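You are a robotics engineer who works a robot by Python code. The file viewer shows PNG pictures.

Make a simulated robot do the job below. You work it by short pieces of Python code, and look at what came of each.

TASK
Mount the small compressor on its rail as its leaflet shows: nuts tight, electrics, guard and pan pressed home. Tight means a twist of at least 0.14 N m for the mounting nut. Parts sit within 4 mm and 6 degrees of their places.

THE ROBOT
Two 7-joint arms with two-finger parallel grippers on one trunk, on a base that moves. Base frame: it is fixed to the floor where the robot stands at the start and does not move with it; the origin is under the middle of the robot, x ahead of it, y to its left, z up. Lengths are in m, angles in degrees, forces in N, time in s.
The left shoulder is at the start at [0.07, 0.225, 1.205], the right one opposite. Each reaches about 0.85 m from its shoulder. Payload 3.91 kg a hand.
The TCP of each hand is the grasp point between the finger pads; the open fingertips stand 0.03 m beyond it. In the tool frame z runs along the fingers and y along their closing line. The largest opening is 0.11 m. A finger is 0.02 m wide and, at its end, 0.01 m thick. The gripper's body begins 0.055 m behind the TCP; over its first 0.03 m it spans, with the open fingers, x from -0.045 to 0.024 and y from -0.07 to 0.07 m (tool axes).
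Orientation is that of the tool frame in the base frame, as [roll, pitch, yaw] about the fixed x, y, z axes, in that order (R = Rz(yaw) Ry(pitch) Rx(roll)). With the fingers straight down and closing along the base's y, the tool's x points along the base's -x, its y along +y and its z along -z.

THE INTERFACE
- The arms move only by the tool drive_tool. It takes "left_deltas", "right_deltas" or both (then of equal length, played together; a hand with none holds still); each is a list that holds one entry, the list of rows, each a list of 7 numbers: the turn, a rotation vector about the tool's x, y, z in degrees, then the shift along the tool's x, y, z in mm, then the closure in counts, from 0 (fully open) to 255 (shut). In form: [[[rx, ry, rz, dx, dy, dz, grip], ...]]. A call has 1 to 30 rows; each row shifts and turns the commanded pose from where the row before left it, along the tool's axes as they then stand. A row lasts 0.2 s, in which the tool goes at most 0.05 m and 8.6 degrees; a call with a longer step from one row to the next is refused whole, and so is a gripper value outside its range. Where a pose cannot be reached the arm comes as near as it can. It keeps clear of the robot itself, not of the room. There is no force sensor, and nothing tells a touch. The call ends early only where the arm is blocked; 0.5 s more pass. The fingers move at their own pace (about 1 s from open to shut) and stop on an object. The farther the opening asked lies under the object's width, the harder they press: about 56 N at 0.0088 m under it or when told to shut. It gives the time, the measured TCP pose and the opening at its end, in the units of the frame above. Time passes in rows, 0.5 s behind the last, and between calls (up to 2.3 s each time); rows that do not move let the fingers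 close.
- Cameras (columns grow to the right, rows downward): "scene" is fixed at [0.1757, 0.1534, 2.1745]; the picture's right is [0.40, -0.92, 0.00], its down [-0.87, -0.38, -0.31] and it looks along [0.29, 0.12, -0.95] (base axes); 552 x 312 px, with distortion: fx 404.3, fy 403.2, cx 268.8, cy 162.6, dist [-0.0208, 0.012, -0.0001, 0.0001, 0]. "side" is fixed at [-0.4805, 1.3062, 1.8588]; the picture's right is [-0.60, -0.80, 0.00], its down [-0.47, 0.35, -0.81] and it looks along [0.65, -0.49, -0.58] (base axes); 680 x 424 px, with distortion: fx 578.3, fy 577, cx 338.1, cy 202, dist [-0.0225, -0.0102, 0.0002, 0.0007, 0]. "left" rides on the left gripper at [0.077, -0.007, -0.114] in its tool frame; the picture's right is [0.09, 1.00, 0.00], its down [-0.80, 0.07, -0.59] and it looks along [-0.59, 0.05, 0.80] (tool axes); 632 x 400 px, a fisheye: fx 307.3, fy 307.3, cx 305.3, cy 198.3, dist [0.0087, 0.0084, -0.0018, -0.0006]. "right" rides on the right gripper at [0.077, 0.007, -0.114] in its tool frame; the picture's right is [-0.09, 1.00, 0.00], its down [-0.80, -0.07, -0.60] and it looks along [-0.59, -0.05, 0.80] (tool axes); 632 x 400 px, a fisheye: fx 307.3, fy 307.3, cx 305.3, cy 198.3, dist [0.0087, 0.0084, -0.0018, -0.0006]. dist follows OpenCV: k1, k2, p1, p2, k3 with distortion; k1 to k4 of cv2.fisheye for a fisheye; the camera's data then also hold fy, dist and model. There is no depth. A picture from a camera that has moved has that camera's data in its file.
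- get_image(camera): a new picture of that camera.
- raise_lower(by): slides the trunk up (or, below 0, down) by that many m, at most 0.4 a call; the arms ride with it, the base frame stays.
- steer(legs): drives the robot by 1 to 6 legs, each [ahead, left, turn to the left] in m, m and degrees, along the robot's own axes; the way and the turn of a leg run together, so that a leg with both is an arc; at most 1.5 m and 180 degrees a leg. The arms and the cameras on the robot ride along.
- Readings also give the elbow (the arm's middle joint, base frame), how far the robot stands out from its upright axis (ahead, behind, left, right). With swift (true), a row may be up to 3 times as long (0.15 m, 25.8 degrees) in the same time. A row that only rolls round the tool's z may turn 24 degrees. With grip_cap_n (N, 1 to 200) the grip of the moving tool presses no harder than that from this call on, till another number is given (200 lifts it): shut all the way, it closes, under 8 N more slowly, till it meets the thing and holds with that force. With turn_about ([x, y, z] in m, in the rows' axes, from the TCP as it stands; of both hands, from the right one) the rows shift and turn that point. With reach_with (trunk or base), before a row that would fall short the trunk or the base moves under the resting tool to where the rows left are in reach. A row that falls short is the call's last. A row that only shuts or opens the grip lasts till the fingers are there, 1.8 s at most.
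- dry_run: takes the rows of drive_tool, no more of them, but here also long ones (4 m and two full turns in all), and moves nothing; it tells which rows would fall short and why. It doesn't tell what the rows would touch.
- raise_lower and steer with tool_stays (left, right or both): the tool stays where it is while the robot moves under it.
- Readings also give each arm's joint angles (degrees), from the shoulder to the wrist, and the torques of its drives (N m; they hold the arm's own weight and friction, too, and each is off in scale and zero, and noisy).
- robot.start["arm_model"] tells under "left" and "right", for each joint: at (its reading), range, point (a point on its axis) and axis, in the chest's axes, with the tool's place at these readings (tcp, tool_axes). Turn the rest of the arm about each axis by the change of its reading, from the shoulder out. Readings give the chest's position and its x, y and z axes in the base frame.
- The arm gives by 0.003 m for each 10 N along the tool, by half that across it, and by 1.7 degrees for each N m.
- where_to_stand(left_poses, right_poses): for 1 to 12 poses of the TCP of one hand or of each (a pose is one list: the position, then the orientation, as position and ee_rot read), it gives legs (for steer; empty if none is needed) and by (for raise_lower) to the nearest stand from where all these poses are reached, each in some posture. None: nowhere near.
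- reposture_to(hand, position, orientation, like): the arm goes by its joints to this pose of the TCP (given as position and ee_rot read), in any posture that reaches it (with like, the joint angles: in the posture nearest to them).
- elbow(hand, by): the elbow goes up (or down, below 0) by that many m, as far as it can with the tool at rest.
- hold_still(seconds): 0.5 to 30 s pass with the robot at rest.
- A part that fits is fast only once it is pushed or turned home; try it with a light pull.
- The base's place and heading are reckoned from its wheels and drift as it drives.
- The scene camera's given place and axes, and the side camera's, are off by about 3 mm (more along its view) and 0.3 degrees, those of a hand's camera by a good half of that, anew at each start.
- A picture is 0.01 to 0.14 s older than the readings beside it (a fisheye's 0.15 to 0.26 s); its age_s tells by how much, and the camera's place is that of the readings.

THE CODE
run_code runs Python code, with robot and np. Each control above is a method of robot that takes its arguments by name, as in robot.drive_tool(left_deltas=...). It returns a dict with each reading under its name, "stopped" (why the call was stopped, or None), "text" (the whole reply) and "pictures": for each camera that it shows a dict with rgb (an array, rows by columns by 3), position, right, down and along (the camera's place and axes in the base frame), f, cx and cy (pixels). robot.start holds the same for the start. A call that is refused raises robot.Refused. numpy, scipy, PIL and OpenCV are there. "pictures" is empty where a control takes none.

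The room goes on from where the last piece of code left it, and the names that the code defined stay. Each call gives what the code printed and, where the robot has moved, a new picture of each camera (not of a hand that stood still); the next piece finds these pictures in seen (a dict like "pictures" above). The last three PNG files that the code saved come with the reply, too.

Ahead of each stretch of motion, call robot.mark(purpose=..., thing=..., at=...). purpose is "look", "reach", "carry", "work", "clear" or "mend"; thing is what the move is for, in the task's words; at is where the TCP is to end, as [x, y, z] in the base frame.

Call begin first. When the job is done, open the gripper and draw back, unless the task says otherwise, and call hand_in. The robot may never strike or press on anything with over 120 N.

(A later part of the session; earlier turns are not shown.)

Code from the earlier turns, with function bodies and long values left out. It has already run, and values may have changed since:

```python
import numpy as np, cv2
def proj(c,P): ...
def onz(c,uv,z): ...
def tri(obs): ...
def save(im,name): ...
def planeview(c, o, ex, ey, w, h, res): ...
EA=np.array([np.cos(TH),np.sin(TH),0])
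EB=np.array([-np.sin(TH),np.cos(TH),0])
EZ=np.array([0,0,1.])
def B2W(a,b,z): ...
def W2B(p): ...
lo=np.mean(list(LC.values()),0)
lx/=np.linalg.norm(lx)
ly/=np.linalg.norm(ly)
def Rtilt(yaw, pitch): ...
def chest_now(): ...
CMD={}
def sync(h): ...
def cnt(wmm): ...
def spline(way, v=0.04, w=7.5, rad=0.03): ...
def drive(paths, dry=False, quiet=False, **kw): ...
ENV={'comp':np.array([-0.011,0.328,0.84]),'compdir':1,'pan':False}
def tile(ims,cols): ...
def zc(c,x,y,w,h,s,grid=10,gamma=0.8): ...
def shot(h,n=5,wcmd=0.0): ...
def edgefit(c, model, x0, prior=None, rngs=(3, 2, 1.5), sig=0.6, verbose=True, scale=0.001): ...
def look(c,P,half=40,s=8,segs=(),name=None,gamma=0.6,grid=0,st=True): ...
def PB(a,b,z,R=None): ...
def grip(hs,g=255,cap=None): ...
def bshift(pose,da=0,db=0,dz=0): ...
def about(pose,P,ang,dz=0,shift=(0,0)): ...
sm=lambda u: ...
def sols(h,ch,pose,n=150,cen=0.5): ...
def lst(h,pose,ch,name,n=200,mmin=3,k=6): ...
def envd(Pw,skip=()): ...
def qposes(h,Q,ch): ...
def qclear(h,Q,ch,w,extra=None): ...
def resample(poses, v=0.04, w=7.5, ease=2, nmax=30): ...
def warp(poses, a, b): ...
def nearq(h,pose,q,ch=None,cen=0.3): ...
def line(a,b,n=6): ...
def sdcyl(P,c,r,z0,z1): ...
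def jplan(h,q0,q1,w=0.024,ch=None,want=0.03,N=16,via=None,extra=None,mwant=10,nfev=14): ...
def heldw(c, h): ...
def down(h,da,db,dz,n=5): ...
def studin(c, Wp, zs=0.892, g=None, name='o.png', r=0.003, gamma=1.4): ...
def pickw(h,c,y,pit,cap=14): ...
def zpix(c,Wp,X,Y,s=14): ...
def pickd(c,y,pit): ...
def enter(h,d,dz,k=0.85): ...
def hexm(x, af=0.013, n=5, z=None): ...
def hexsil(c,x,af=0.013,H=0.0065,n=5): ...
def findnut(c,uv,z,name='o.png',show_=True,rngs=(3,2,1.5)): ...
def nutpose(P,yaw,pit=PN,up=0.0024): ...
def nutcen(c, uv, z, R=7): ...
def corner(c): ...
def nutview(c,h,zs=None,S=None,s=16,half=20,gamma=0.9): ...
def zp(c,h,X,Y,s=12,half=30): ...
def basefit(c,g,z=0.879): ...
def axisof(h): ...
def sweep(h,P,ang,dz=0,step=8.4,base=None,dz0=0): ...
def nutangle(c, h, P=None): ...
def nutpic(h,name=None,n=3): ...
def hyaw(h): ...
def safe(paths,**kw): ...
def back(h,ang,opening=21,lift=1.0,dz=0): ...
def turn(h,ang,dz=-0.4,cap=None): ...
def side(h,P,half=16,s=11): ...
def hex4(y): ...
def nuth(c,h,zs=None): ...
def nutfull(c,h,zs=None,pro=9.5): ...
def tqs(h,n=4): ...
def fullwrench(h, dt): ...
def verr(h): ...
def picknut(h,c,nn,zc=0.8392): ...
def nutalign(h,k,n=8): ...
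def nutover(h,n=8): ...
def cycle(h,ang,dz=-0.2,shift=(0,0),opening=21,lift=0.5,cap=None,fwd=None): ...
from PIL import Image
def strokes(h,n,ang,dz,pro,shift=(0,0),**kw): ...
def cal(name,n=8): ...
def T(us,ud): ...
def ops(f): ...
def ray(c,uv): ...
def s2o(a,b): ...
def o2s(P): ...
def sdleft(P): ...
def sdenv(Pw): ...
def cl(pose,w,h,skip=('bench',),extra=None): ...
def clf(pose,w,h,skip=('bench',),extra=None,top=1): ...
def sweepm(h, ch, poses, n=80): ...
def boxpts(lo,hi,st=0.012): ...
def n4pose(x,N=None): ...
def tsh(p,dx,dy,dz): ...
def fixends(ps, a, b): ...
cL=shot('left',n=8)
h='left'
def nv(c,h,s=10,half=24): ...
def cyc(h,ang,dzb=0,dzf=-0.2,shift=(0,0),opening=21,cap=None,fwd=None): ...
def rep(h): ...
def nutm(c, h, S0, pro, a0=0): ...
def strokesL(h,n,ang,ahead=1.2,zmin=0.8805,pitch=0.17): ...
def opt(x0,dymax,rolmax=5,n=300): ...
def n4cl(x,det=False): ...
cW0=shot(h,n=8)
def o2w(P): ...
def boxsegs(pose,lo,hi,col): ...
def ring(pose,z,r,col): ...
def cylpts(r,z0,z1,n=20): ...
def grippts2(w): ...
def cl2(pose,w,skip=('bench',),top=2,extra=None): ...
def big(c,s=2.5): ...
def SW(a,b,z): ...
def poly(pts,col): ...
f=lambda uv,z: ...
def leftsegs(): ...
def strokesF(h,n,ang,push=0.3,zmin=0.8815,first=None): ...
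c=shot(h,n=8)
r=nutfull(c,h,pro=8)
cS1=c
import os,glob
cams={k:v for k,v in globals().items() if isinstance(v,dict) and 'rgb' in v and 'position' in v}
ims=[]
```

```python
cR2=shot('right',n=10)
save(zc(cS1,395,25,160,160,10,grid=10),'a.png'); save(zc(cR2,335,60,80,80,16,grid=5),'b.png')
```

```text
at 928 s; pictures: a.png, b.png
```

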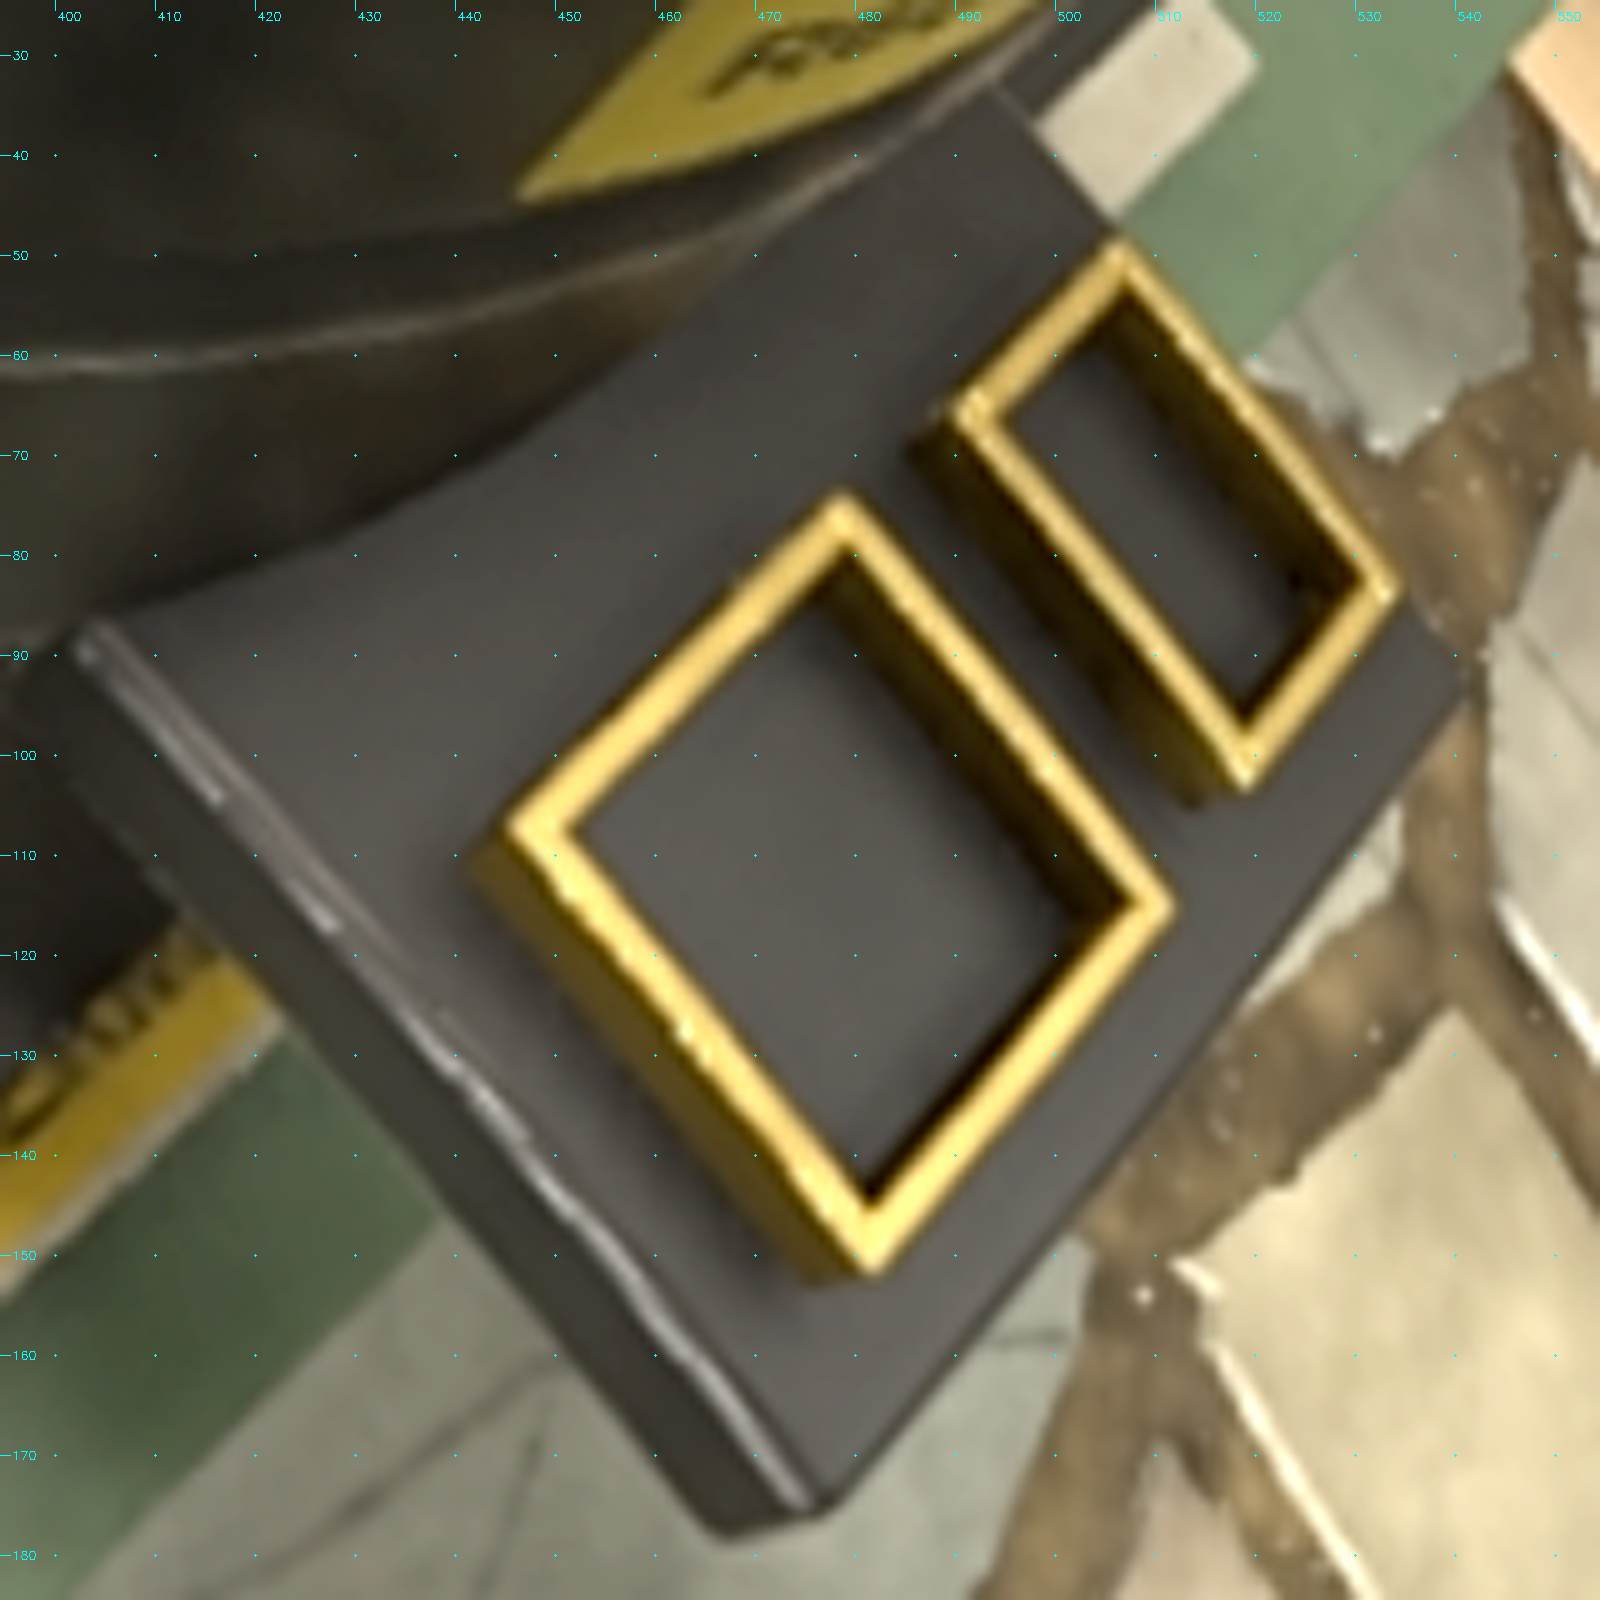

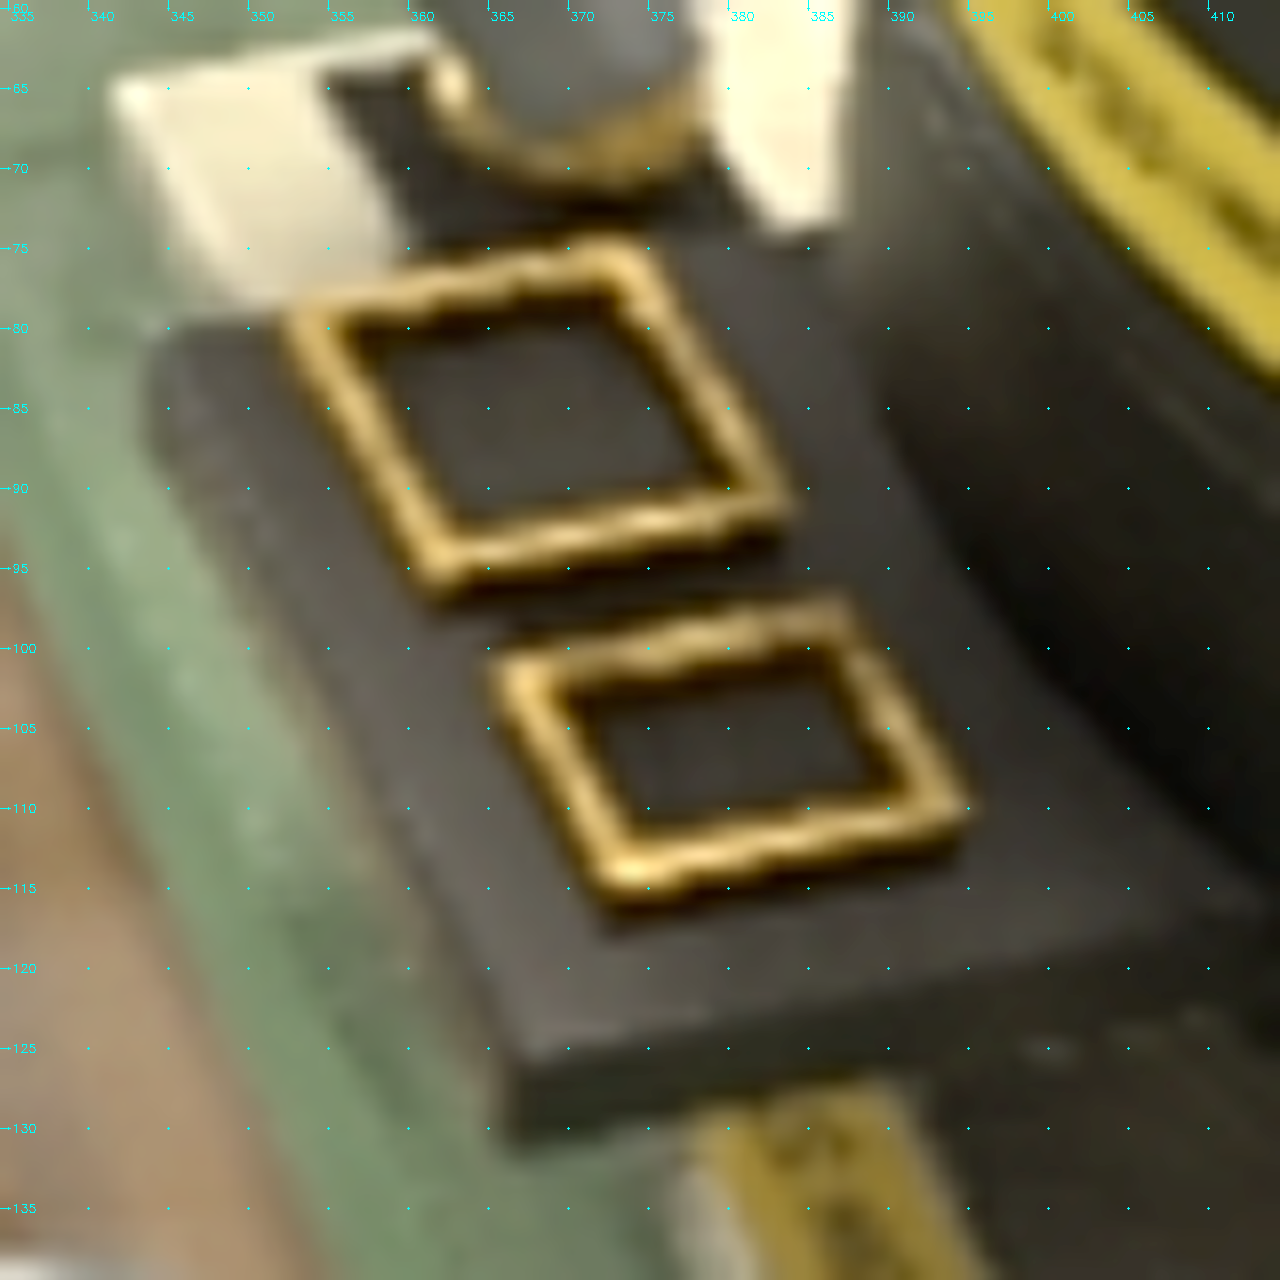

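```python
bo=np.array([(444.7,107),(478.7,73),(512.5,115),(481.7,152.7)]); bi=np.array([(451.5,107.5),(479,79.5),(507,115),(481.5,146.5)])
ro=np.array([(488.7,65.5),(506.7,47.7),(534.7,83.3),(519,104.3)]); ri=np.array([(494.3,66),(507,53),(530,83),(519,98.5)])
bR=[(373.6,75.5),(382.7,90.8),(361.8,94.7),(353.7,79.3)]; rR=[(386.3,98),(394,110.3),(373.3,114.3),(366.7,101.7)]
for m,rr in(((bo+bi)/2,bR),((ro+ri)/2,rR)):
    for u,v in zip(m,rr): t=tri([(cS1,u),(cR2,np.array(v))]); print((W2B(t[0])*1000).round(1),t[1])
for nm,q in dict(bo=bo,bi=bi,ro=ro,ri=ri).items():
    P=np.array([W2B(onz(cS1,u,0.9145))[:2] for u in q])*1000; print(nm,P.mean(0).round(1),'a %.1f b %.1f'%((P[0,0]+P[1,0]-P[2,0]-P[3,0])/2,(P[0,1]+P[3,1]-P[1,1]-P[2,1])/2),P.round(1).tolist())
save(np.hstack([zc(cW0,280,110,56,56,14,grid=5),zc(cL,262,25,56,56,14,grid=5)]),'a.png')
```

```text
[-80.5  26.3 914.8] [[-0.8, -2.0], [-0.8, 0.0]]
[-81.5  -4.5 914.7] [[-0.8, -1.9], [-0.9, 0.1]]
[-108.2   -3.8  914.2] [[-0.9, -2.3], [-1.1, -0.0]]
[-107.1   27.   913.9] [[-1.1, -2.7], [-1.2, -0.1]]
[-82.8 -17.9 915. ] [[-0.8, -1.9], [-1.0, 0.1]]
[-83.3 -39.1 914.9] [[-1.1, -2.8], [-1.5, 0.2]]
[-108.   -38.2  914.2] [[-1.1, -2.7], [-1.6, 0.0]]
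[-107.6  -17.   914.4] [[-1.1, -2.8], [-1.5, -0.0]]
bo [-95.3  11.7] a 29.3 b 33.9 [[-80.1, 28.0], [-81.3, -5.8], [-110.6, -4.8], [-109.3, 29.2]]
bi [-95.4  12. ] a 24.4 b 27.9 [[-82.8, 25.1], [-83.7, -2.5], [-108.0, -1.3], [-107.2, 26.8]]
ro [-96.8 -27.5] a 27.2 b 24.1 [[-82.6, -16.2], [-83.8, -40.2], [-110.8, -38.8], [-110.1, -14.7]]
ri [-96.9 -27.4] a 22.6 b 17.3 [[-85.2, -19.6], [-86.0, -36.8], [-108.2, -35.2], [-108.1, -17.8]]
at 928 s; pictures: a.png
```

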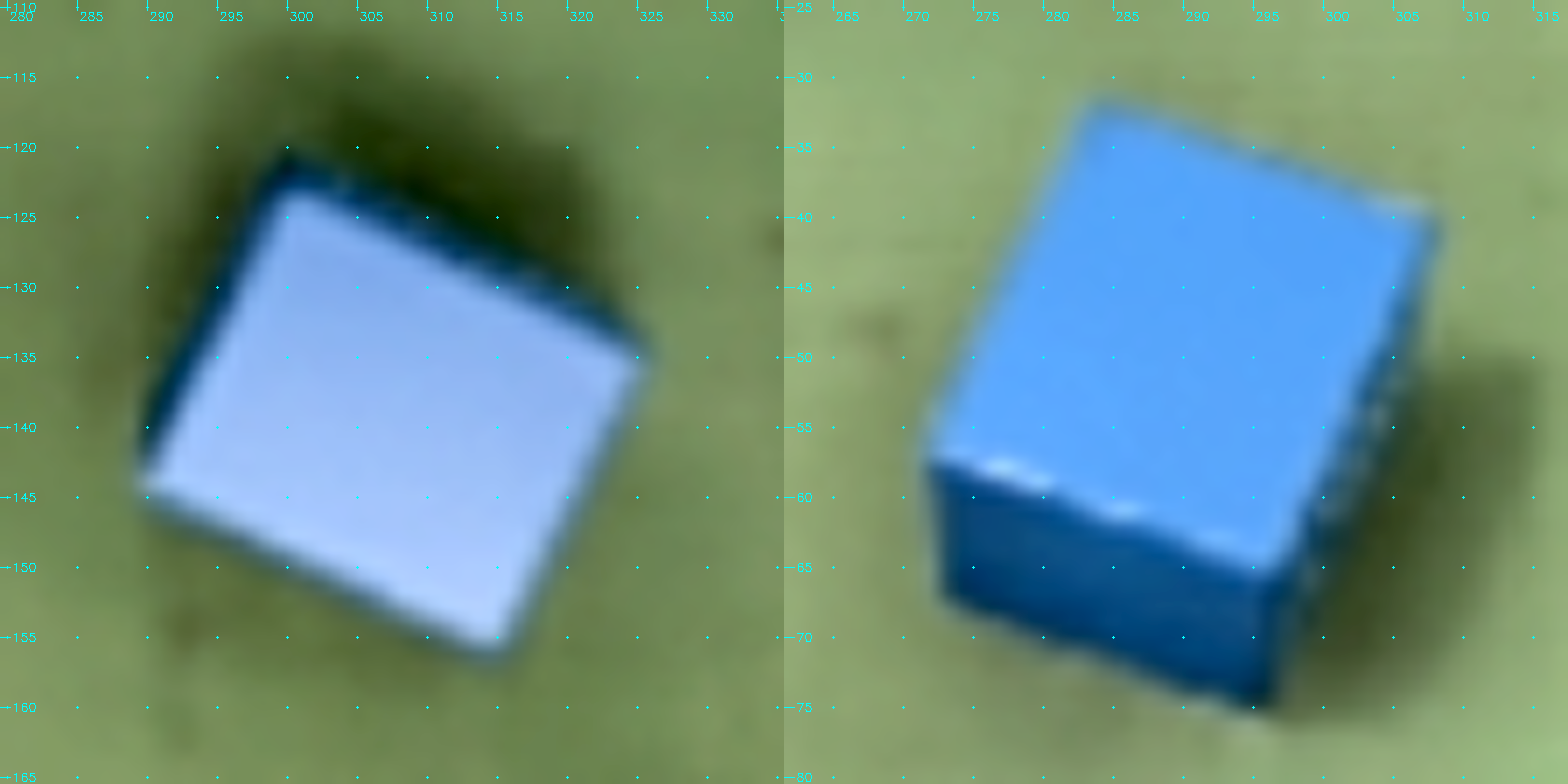

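```python
BP=[]
for u,v in zip([(289.2,144.2),(300,122.5),(325.7,135.3),(315,157)],[(283.5,31.3),(308.5,39.8),(296.3,65.5),(271.3,57)]):
    t=tri([(cW0,np.array(u)),(cL,np.array(v))]); BP.append(W2B(t[0])*1000); print(BP[-1].round(1),t[1])
BP=np.array(BP); print(BP.mean(0),[round(float(np.linalg.norm(BP[i]-BP[(i+1)%4])),1) for i in range(4)],np.degrees(np.arctan2(*(BP[2]-BP[1]+BP[3]-BP[0])[1::-1])))
cd=cal('side',24); cs=cal('scene',24)
save(tile([zc(cd,312,254,26,28,24,grid=0),zc(cd,215,252,26,28,24,grid=0),zc(cs,148,156,20,22,30,grid=0),zc(cs,121,99,20,22,30,grid=0)],2),'a.png')
```

```text
[ 38.3 499.5 868.8] [[0.1, -0.4], [-0.5, -0.1]]
[ 27.5 478.8 869.3] [[0.3, -0.7], [-0.8, -0.3]]
[  3.5 491.7 868.3] [[0.2, -0.6], [-0.7, -0.2]]
[ 13.9 512.5 868.4] [[0.2, -0.7], [-0.8, -0.2]]
[ 20.83444351 495.62140822 868.70112491] [23.4, 27.3, 23.2, 27.6] 151.81365810941944
at 928 s; pictures: a.png
```

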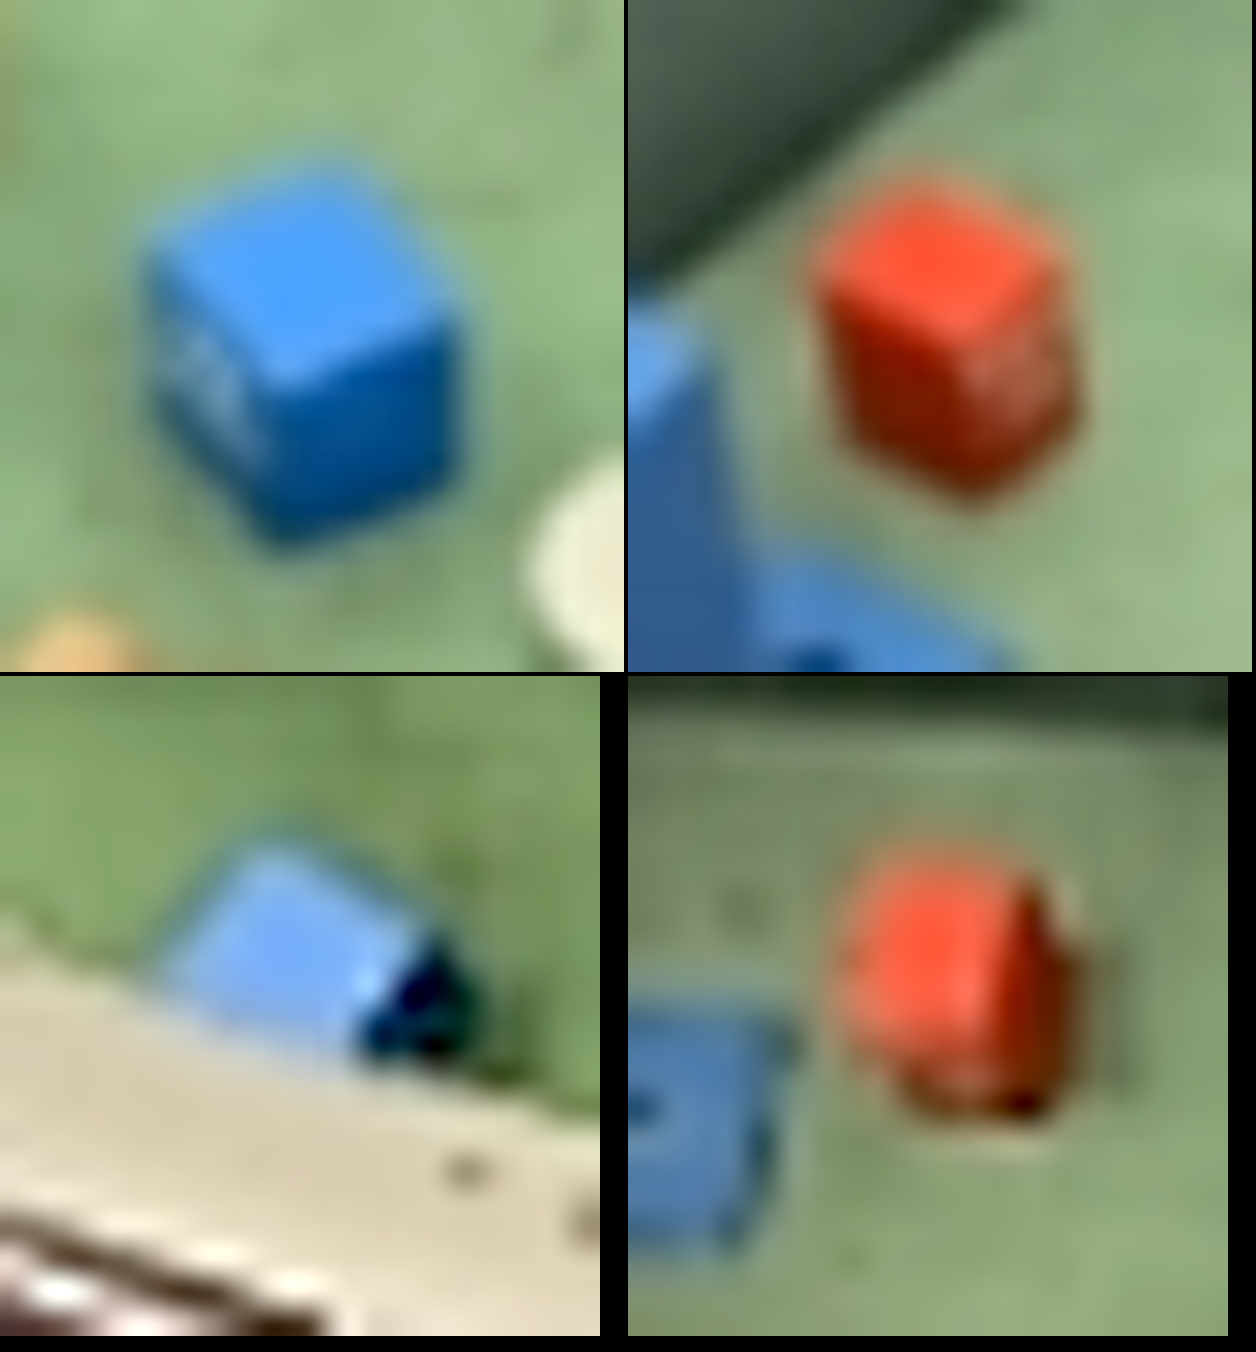

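```python
def gpose(P,yaw,pit,back=None,depth=0.016):
    # P: the middle of the part's top; the fingertips' lowest corner lies depth under it
    R=Rtilt(yaw,pit); th=np.radians(abs(pit)); s=1 if pit>=0 else -1; hd=R@np.array([-s,0,0.]); hd[2]=0; hd/=np.linalg.norm(hd)
    if back is None: back=0.0035
    return (B2W(*P)-EZ*depth-hd*back-R@np.array([s*0.010,0,0.030]),R)
SB=np.array([-0.0953,0.0118]); SR=np.array([-0.0968,-0.0275]); ch=chest_now()
for db in(0,-0.06):
  for zc_ in(1.38,1.44):
    c2=(ch[0]+EZ*(zc_-ch[0][2])+EB*db,ch[1]); print('-----',db,zc_)
    for pit in(-20,-30,-45):
        lst(h,gpose(np.r_[SB,0.937],178,pit),c2,'blue sock %d'%pit,k=2); lst(h,gpose(np.r_[SR,0.935],178,pit),c2,'red sock %d'%pit,k=2)
    lst(h,gpose([0.0208,0.4956,0.8687],61.8,-30),c2,'blue pick',k=2); lst(h,gpose([0.236,0.619,0.867],180,-30),c2,'red pick',k=2)
```

```text
----- 0 1.38
blue sock -20 27
     m 17 [20, -6, -82, 90, -4, -94, -96] elbow [-204, 371, 1104]
     m 16 [19, -7, -76, 88, -26, -95, -79] elbow [-208, 365, 1104]
red sock -20 39
     m  9 [21, -13, -83, 80, -1, -93, -98] elbow [-203, 333, 1114]
     m  9 [22, -14, -88, 79, 22, -93, -116] elbow [-205, 329, 1115]
blue sock -30 35
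     m 17 [29, -5, -95, 90, -2, -94, -85] elbow [-165, 374, 1121]
     m 16 [31, -6, -101, 89, 24, -94, -105] elbow [-162, 369, 1124]
red sock -30 26
     m 10 [29, -13, -95, 81, -2, -93, -85] elbow [-172, 335, 1128]
     m  9 [29, -13, -99, 80, 20, -93, -103] elbow [-174, 332, 1128]
blue sock -45 28
     m 12 [41, -10, -111, 88, -5, -98, -65] elbow [-125, 348, 1155]
     m 10 [43, -12, -119, 87, 23, -98, -86] elbow [-121, 340, 1161]
red sock -45 21
     m  5 [39, -17, -112, 79, -1, -96, -69] elbow [-141, 313, 1157]
     m  4 [38, -18, -107, 77, -24, -96, -52] elbow [-144, 309, 1156]
blue pick 10
     m 11 [49, 53, -76, 67, -72, 15, 159] elbow [-161, 649, 1256]
     m  5 [77, 0, 130, 65, 78, 7, -96] elbow [-21, 433, 1300]
red pick 99
     m 24 [72, 49, -120, 60, -17, -1, -69] elbow [-114, 635, 1306]
     m 23 [57, 52, -92, 59, -26, -6, -86] elbow [-141, 643, 1272]
----- 0 1.44
blue sock -20 54
     m 17 [20, -6, -86, 81, 2, -85, -98] elbow [-207, 371, 1163]
     m 16 [22, -6, -83, 80, -20, -85, -79] elbow [-196, 368, 1168]
red sock -20 38
     m  9 [21, -14, -86, 71, -3, -84, -93] elbow [-205, 330, 1174]
     m  8 [18, -15, -88, 70, 22, -83, -116] elbow [-222, 324, 1170]
blue sock -30 50
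     m 16 [29, -6, -100, 81, 4, -86, -86] elbow [-171, 369, 1180]
     m 16 [31, -7, -97, 80, -18, -86, -66] elbow [-162, 364, 1185]
red sock -30 31
     m  9 [28, -14, -99, 71, 3, -84, -86] elbow [-181, 329, 1185]
     m  8 [24, -15, -101, 69, 25, -83, -106] elbow [-196, 325, 1179]
blue sock -45 43
     m 10 [39, -13, -119, 77, 6, -90, -69] elbow [-138, 336, 1209]
     m  9 [37, -14, -123, 75, 30, -90, -89] elbow [-147, 333, 1204]
red sock -45 8
     m  3 [35, -20, -119, 67, 11, -88, -76] elbow [-161, 303, 1207]
blue pick 27
     m 17 [48, 45, -84, 53, -66, 19, 155] elbow [-140, 618, 1292]
     m 11 [19, -5, 51, 62, -43, -103, 62] elbow [-202, 410, 1161]
red pick 115
     m 15 [30, 1, 45, 45, -2, -46, 136] elbow [-149, 442, 1188]
     m 15 [64, 39, -127, 45, -8, 4, -62] elbow [-96, 595, 1325]
----- -0.06 1.38
blue sock -20 35
     m 19 [19, 6, -81, 102, 0, -95, -100] elbow [-210, 370, 1098]
     m 19 [16, 4, -75, 101, -22, -95, -85] elbow [-220, 364, 1094]
red sock -20 35
     m 20 [20, -2, -83, 94, 2, -95, -101] elbow [-205, 332, 1101]
     m 20 [19, -3, -77, 93, -20, -95, -84] elbow [-211, 328, 1099]
blue sock -30 38
     m 20 [30, 6, -95, 102, -3, -95, -83] elbow [-160, 374, 1121]
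     m 19 [34, 5, -103, 101, 25, -95, -104] elbow [-148, 366, 1128]
red sock -30 33
     m 20 [30, -1, -95, 94, -2, -94, -85] elbow [-163, 334, 1120]
     m 20 [31, -2, -101, 94, 21, -95, -101] elbow [-157, 330, 1124]
blue sock -45 28
     m 15 [45, -1, -116, 100, -1, -99, -65] elbow [-104, 338, 1163]
     m 15 [48, -3, -123, 99, 21, -99, -80] elbow [-96, 327, 1173]
red sock -45 19
     m 16 [42, -7, -113, 92, -5, -98, -64] elbow [-119, 306, 1156]
     m 13 [45, -9, -121, 91, 25, -99, -85] elbow [-112, 295, 1164]
blue pick 11
     m 13 [64, 55, -103, 62, -63, 30, 158] elbow [-144, 595, 1295]
     m  6 [48, 53, -74, 56, -77, 16, 148] elbow [-160, 589, 1256]
red pick 86
     m 19 [33, 4, 50, 52, 0, -57, 130] elbow [-137, 396, 1138]
     m 18 [72, 48, -127, 51, -12, 9, -67] elbow [-113, 574, 1306]
----- -0.06 1.44
blue sock -20 47
     m 28 [19, 6, -84, 93, -1, -86, -96] elbow [-209, 371, 1158]
     m 27 [18, 4, -89, 91, 29, -86, -122] elbow [-218, 362, 1155]
red sock -20 51
     m 21 [20, -2, -86, 85, 2, -86, -98] elbow [-207, 332, 1160]
     m 20 [22, -2, -83, 84, -21, -85, -78] elbow [-197, 328, 1164]
blue sock -30 45
     m 28 [31, 5, -101, 93, 0, -87, -81] elbow [-158, 367, 1182]
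     m 27 [30, 4, -105, 92, 24, -86, -101] elbow [-165, 364, 1178]
red sock -30 55
     m 20 [29, -2, -101, 85, 4, -86, -85] elbow [-167, 329, 1179]
     m 19 [27, -3, -104, 83, 28, -86, -106] elbow [-177, 324, 1174]
blue sock -45 31
     m 19 [44, -4, -122, 89, 3, -92, -62] elbow [-112, 323, 1218]
     m 17 [43, -5, -127, 88, 27, -92, -81] elbow [-115, 318, 1216]
red sock -45 32
     m 13 [40, -10, -122, 81, 12, -91, -72] elbow [-130, 292, 1210]
     m 12 [40, -10, -116, 81, -18, -91, -48] elbow [-129, 288, 1212]
blue pick 33
     m 14 [59, 45, -108, 48, -56, 37, 157] elbow [-122, 560, 1319]
     m 13 [24, 7, 56, 46, -59, -102, 72] elbow [-180, 413, 1175]
red pick 57
     m  6 [61, 36, -135, 31, -1, 15, -56] elbow [-98, 527, 1309]
     m  6 [39, 9, 58, 31, 3, -44, 120] elbow [-118, 424, 1219]
at 928 s; pictures: none, as the robot has not moved
```

```python
for zc_ in(1.26,1.32,1.38,1.44):
    c2=(ch[0]+EZ*(zc_-ch[0][2]),ch[1]); out=[]
    for pit in(0,-10,-20,-30,-40):
        Q,m,el=sols(h,c2,gpose([0.0208,0.4956,0.8687],61.8,pit),300,cen=0.3); ok=(Q[:,6]<-120)&(Q[:,2]<0) if len(Q) else []
        out.append((pit,int(m[ok][0]),Q[ok][0].round().astype(int).tolist()) if np.any(ok) else (pit,None))
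    print(zc_,out)
for pit in(0,8,15): lst(h,gpose(np.r_[SB,0.937],-2,pit),ch,'blue sock cam front %d'%pit,k=3); print(cl2(gpose(np.r_[SB,0.937],-2,pit),0.03,skip=('bench','shelf'),top=3))
lst(h,gpose([0.0208,0.4956,0.8687],241.8,8),ch,'pick 242',k=4)
```

```text
1.26 [(0, 8, [98, 63, -123, 110, -64, -5, -164]), (-10, 4, [103, 64, -129, 107, -59, 8, -167]), (-20, None), (-30, 4, [-59, 143, 0, 97, -3, 44, -148]), (-40, 0, [-65, 142, 0, 89, 8, 56, -144])]
1.32 [(0, 4, [87, 60, -121, 103, -57, -9, -167]), (-10, 6, [100, 56, -140, 101, -45, 8, -166]), (-20, None), (-30, None), (-40, None)]
1.38 [(0, 4, [83, 53, -128, 95, -46, -8, -167]), (-10, 4, [89, 51, -138, 93, -39, 7, -167]), (-20, 0, [86, 52, -136, 86, -38, 21, -172]), (-30, 0, [86, 48, -142, 78, -31, 37, -172]), (-40, 1, [82, 45, -145, 68, -24, 53, -170])]
1.44 [(0, 3, [75, 46, -130, 85, -38, -6, -168]), (-10, 2, [77, 46, -135, 82, -34, 7, -169]), (-20, 2, [78, 44, -140, 75, -27, 24, -169]), (-30, 1, [75, 42, -141, 66, -24, 40, -170]), (-40, 2, [70, 38, -144, 54, -14, 57, -166])]
blue sock cam front 0 18
     m  7 [8, -15, -59, 83, -5, -100, 63] elbow [-261, 325, 1101]
     m  5 [7, -17, -53, 81, -28, -100, 80] elbow [-265, 316, 1104]
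     m  3 [11, -15, -66, 81, 24, -100, 42] elbow [-250, 326, 1103]
[(6.1, 'shell', 'motor'), (40.0, 'pin', 'motor'), (51.0, 'straps', 'tip')]
blue sock cam front 8 27
     m 12 [12, -10, -70, 86, 4, -97, 64] elbow [-242, 349, 1098]
     m 11 [11, -11, -64, 85, -20, -97, 82] elbow [-247, 343, 1099]
     m  8 [10, -15, -57, 82, -46, -98, 102] elbow [-248, 328, 1103]
[(14.9, 'shell', 'tip'), (53.1, 'pin', 'motor'), (53.8, 'straps', 'tip')]
blue sock cam front 15 49
     m 15 [17, -7, -77, 88, 3, -95, 72] elbow [-221, 364, 1101]
     m 15 [16, -8, -72, 88, -19, -95, 89] elbow [-225, 360, 1100]
     m 11 [15, -11, -66, 84, -47, -96, 111] elbow [-227, 344, 1104]
[(15.2, 'shell', 'tip'), (55.9, 'straps', 'tip'), (65.2, 'pin', 'motor')]
pick 242 57
     m 32 [73, 57, -114, 92, -51, -2, 5] elbow [-142, 661, 1322]
     m 22 [52, 59, -84, 90, -62, -10, -3] elbow [-174, 666, 1279]
     m 17 [-3, -5, 16, 96, 16, -98, -149] elbow [-306, 400, 1083]
     m 13 [-1, -9, 27, 95, -22, -98, -123] elbow [-297, 382, 1085]
at 928 s; pictures: none, as the robot has not moved
```

```python
BT=BP.mean(0)/1000
for pit in(-25,-35,-42):
  for yw in(61.8,66):
    G=gpose(BT,yw,pit); p1=tsh(CMD[h],0,0,-40); way=[CMD[h],p1,PB(-0.04,0.30,0.98,Rtilt(92,(pit-41)/2)),(G[0]+EZ*0.06,G[1]),G]
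    path=spline(way); print(pit,yw,len(path),drive({h:(path,cnt(36))},dry=True,quiet=True)['text'][:420])
```

```text
dry: every row is in reach
-25 61.8 15 every row is in reach
dry: every row is in reach
-25 66 15 every row is in reach
dry: every row is in reach
-35 61.8 15 every row is in reach
dry: every row is in reach
-35 66 15 every row is in reach
dry: every row is in reach
-42 61.8 15 every row is in reach
dry: every row is in reach
-42 66 15 every row is in reach
at 928 s; pictures: scene, side
```

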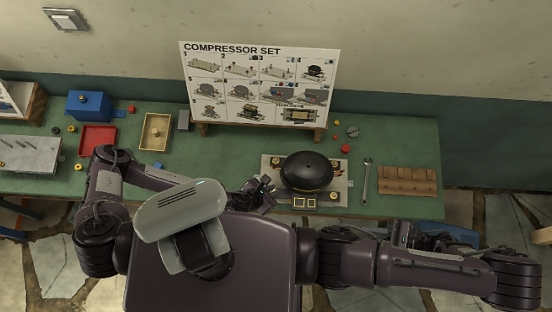

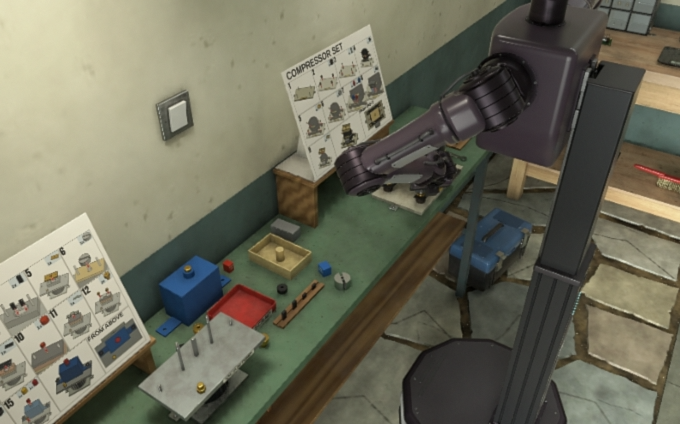

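```python
PE=-42; G=gpose(BT,61.8,PE,back=0.0003); HVb=(G[0]+EZ*0.036,G[1])
robot.mark(purpose='clear',thing='mounting nut',at=tsh(CMD[h],0,0,-40)[0].round(4).tolist())
grip([h],cnt(22)); sync(h); c=shot(h); save(nv(c,h,12,26),'b.png'); ENV['nostud']='FL'
p1=tsh(CMD[h],0,0,-42); way=[CMD[h],p1,PB(-0.035,0.30,0.965,Rtilt(90,PE)),(HVb[0]+EZ*0.02-EB*0.04-EA*0.008,Rtilt(63,PE)),HVb]
path=spline(way); print(len(path),[cl2(p,0.036,top=1,skip=('bench','straps'))[0] for p in path])
robot.mark(purpose='reach',thing='relay',at=G[0].round(4).tolist())
safe({h:(path,[cnt(22)]*2+[cnt(37)]*(len(path)-2))}); ENV['nostud']=None
c=shot(h,n=8); save(zc(c,250,110,120,120,10,grid=10),'a.png')
```

```text
left abz [-60.1 102.3 910.4] err [ 3.5 -1.1 -0. ] [ 0.55 -0.2  -0.41] w 22.2 q [53, 22, -116, 106, 2, -50, -106] tq [9.91, -0.97, 6.17, 6.42, 1.13, 0.17, -0.07]
14 [(32.6, 'shell', 'tip'), (52.6, 'shell', 'tip'), (65.7, 'tubes', 'tip'), (75.0, 'plate', 'tip'), (95.0, 'plate', 'tip'), (120.7, 'plate', 'tip'), (112.4, 'stand', 'body'), (97.4, 'stand', 'body'), (83.5, 'stand', 'body'), (76.1, 'stand', 'body'), (77.9, 'blue0', 'tip'), (46.4, 'blue0', 'tip'), (27.4, 'blue0', 'tip'), (21.7, 'blue0', 'tip')]
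dry: every row is in reach
left abz [ 30.8 507.8 917.3] err [ 3.8  0.8 -0.4] [-0.37  0.2   0.19] w 37.3 q [87, 48, -144, 72, -31, 55, -174] tq [13.22, 0.27, 4.53, -1.49, 0.19, 0.64, 0.02]
at 932 s; pictures: scene, left, side, b.png, a.png
```

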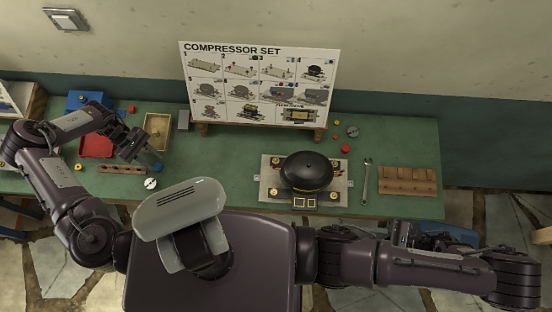

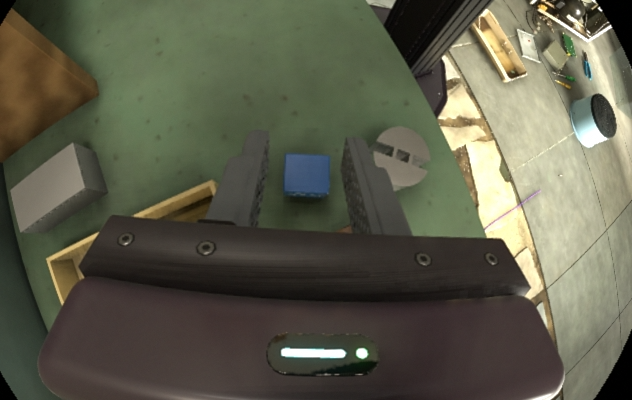

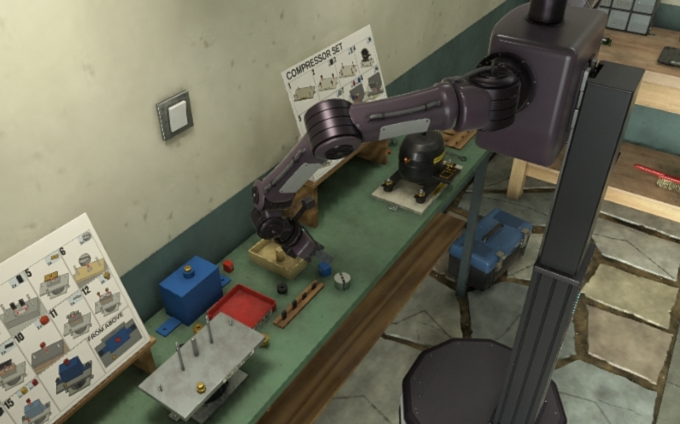

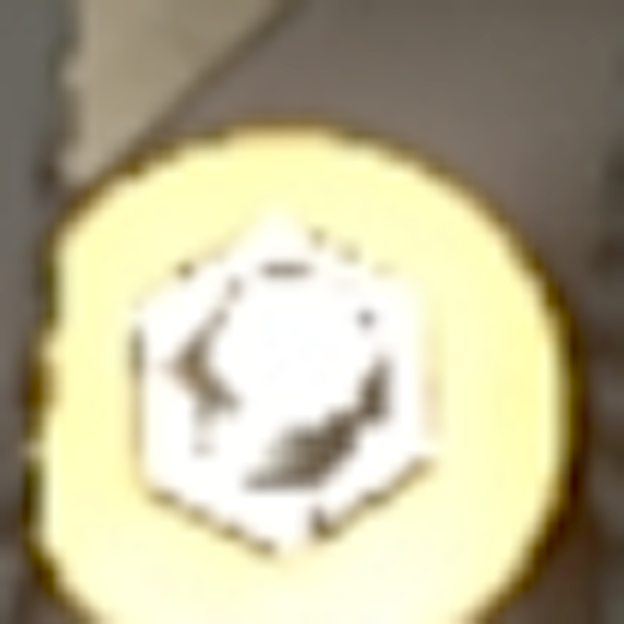

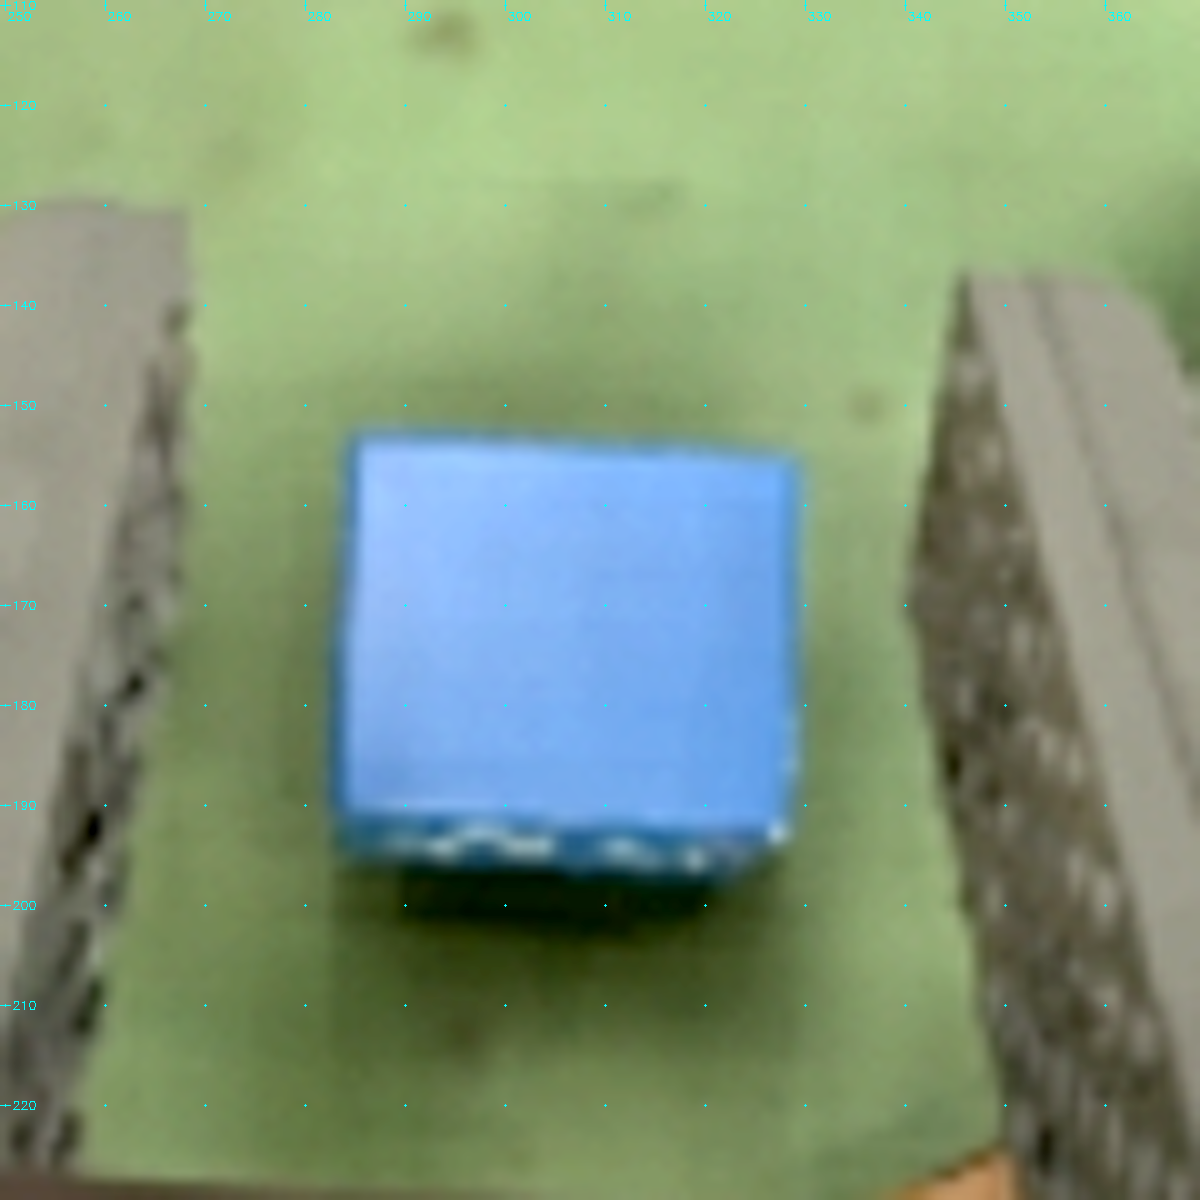

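```python
def rectm(a,b,z,az,Lf,Ls,m=0.12,n=10):
    # az (rad): the direction of the length Lf; sides: far, left, near, right
    f=np.cos(az)*EA+np.sin(az)*EB; s=np.cross(EZ,f); C=B2W(a,b,z); u=np.linspace(-0.5+m,0.5-m,n)[:,None]
    return [C+f*Lf/2+s*Ls*u,C+s*Ls/2+f*Lf*u,C-f*Lf/2+s*Ls*u,C-s*Ls/2+f*Lf*u]
def fitrect(c,x0,z,rngs=(3,2,1.5),sides=(0,1,2,3)):
    y=edgefit(c,lambda y:[rectm(y[0],y[1],z,y[2]*50,y[3],y[4])[i] for i in sides],[x0[0],x0[1],np.radians(x0[2])/50,x0[3],x0[4]],rngs=rngs)
    y=np.array(y); y[2]=np.degrees(y[2]*50); print('rect',(y[:2]*1000).round(2),'az %.2f size %.2f x %.2f'%(y[2],y[3]*1000,y[4]*1000)); return y
p0=W2B(onz(c,(306.3,173),0.8687)); y=fitrect(c,[p0[0],p0[1],241.8,0.0233,0.0274],0.8687)
save(look(c,B2W(y[0],y[1],0.8687),45,10,rectm(y[0],y[1],0.8687,np.radians(y[2]),y[3],y[4],0)+rectm(y[0],y[1],0.840,np.radians(y[2]),y[3],y[4],0)[2:3]),'a.png'); print(corner(c)*1000, np.degrees(np.arctan2(c['tool'][1][:,1]@EB,c['tool'][1][:,1]@EA))-90)
```

```text
fit rms px 0.26 used [10, 10, 10, 10]
rect [ 20.88 497.12] az 242.60 size 22.60 x 26.60
[ 24.00079731 496.38314261 889.01606289] 61.38299260083417
at 932 s; pictures: a.png
```

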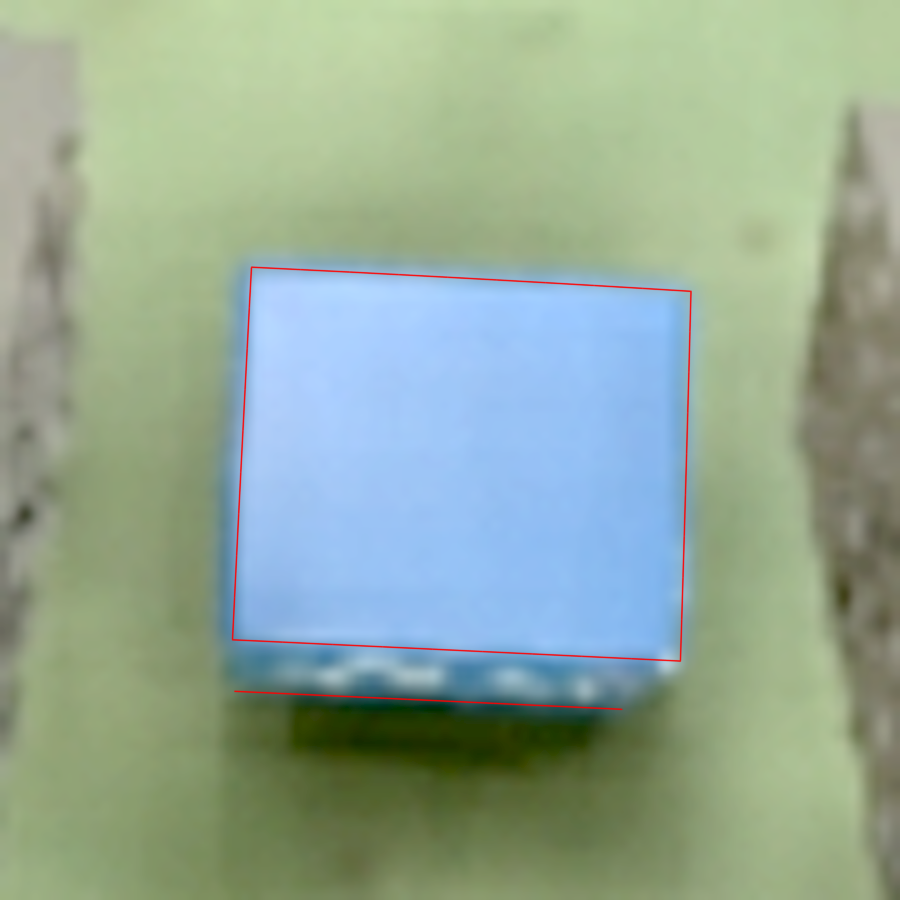

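```python
def downrot(h,da,db,dz,dyaw,n=5,P=None):
    P=CMD[h][0]+CMD[h][1]@np.array([-0.01,0,0.03]) if P is None else P; s=np.arange(1,n+1)/n; ul=sm(s/0.5); uz=sm(s)
    return [bshift(about(CMD[h],P,dyaw*ul[i],0),da*ul[i],db*ul[i],dz*uz[i]) for i in range(n)]
ps=downrot(h,-3.0,1.0,-36.3,1.2)
safe({h:(ps+[ps[-1]],[cnt(37)]*len(ps)+[255])},grip_cap_n=200); c=shot(h,n=8); print(corner(c)*1000)
y=fitrect(c,y,0.8687); 
save(look(c,B2W(y[0],y[1],0.8687),45,10,rectm(y[0],y[1],0.8687,np.radians(y[2]),y[3],y[4],0)+rectm(y[0],y[1],0.840,np.radians(y[2]),y[3]+0.0008,y[4]+0.0008,0)[2:3]),'a.png')
print(np.degrees(np.arctan2(c['tool'][1][:,1]@EB,c['tool'][1][:,1]@EA))-90)
```

```text
dry: every row is in reach
left abz [ 26.7 508.2 882. ] err [2.9 0.  0.6] [-0.64  0.1   0.05] w 26.5 q [80, 45, -142, 66, -26, 55, -172] tq [13.25, 2.04, 4.19, -1.52, 0.15, 0.59, -0.05]
[ 20.71705033 497.57931458 852.8473055 ]
  fit rms px 0.27 used [10, 9, 10, 10]
rect [ 20.79 497.54] az 243.53 size 22.47 x 25.93
62.58988446877126
at 934 s; pictures: scene, left, side, a.png
```

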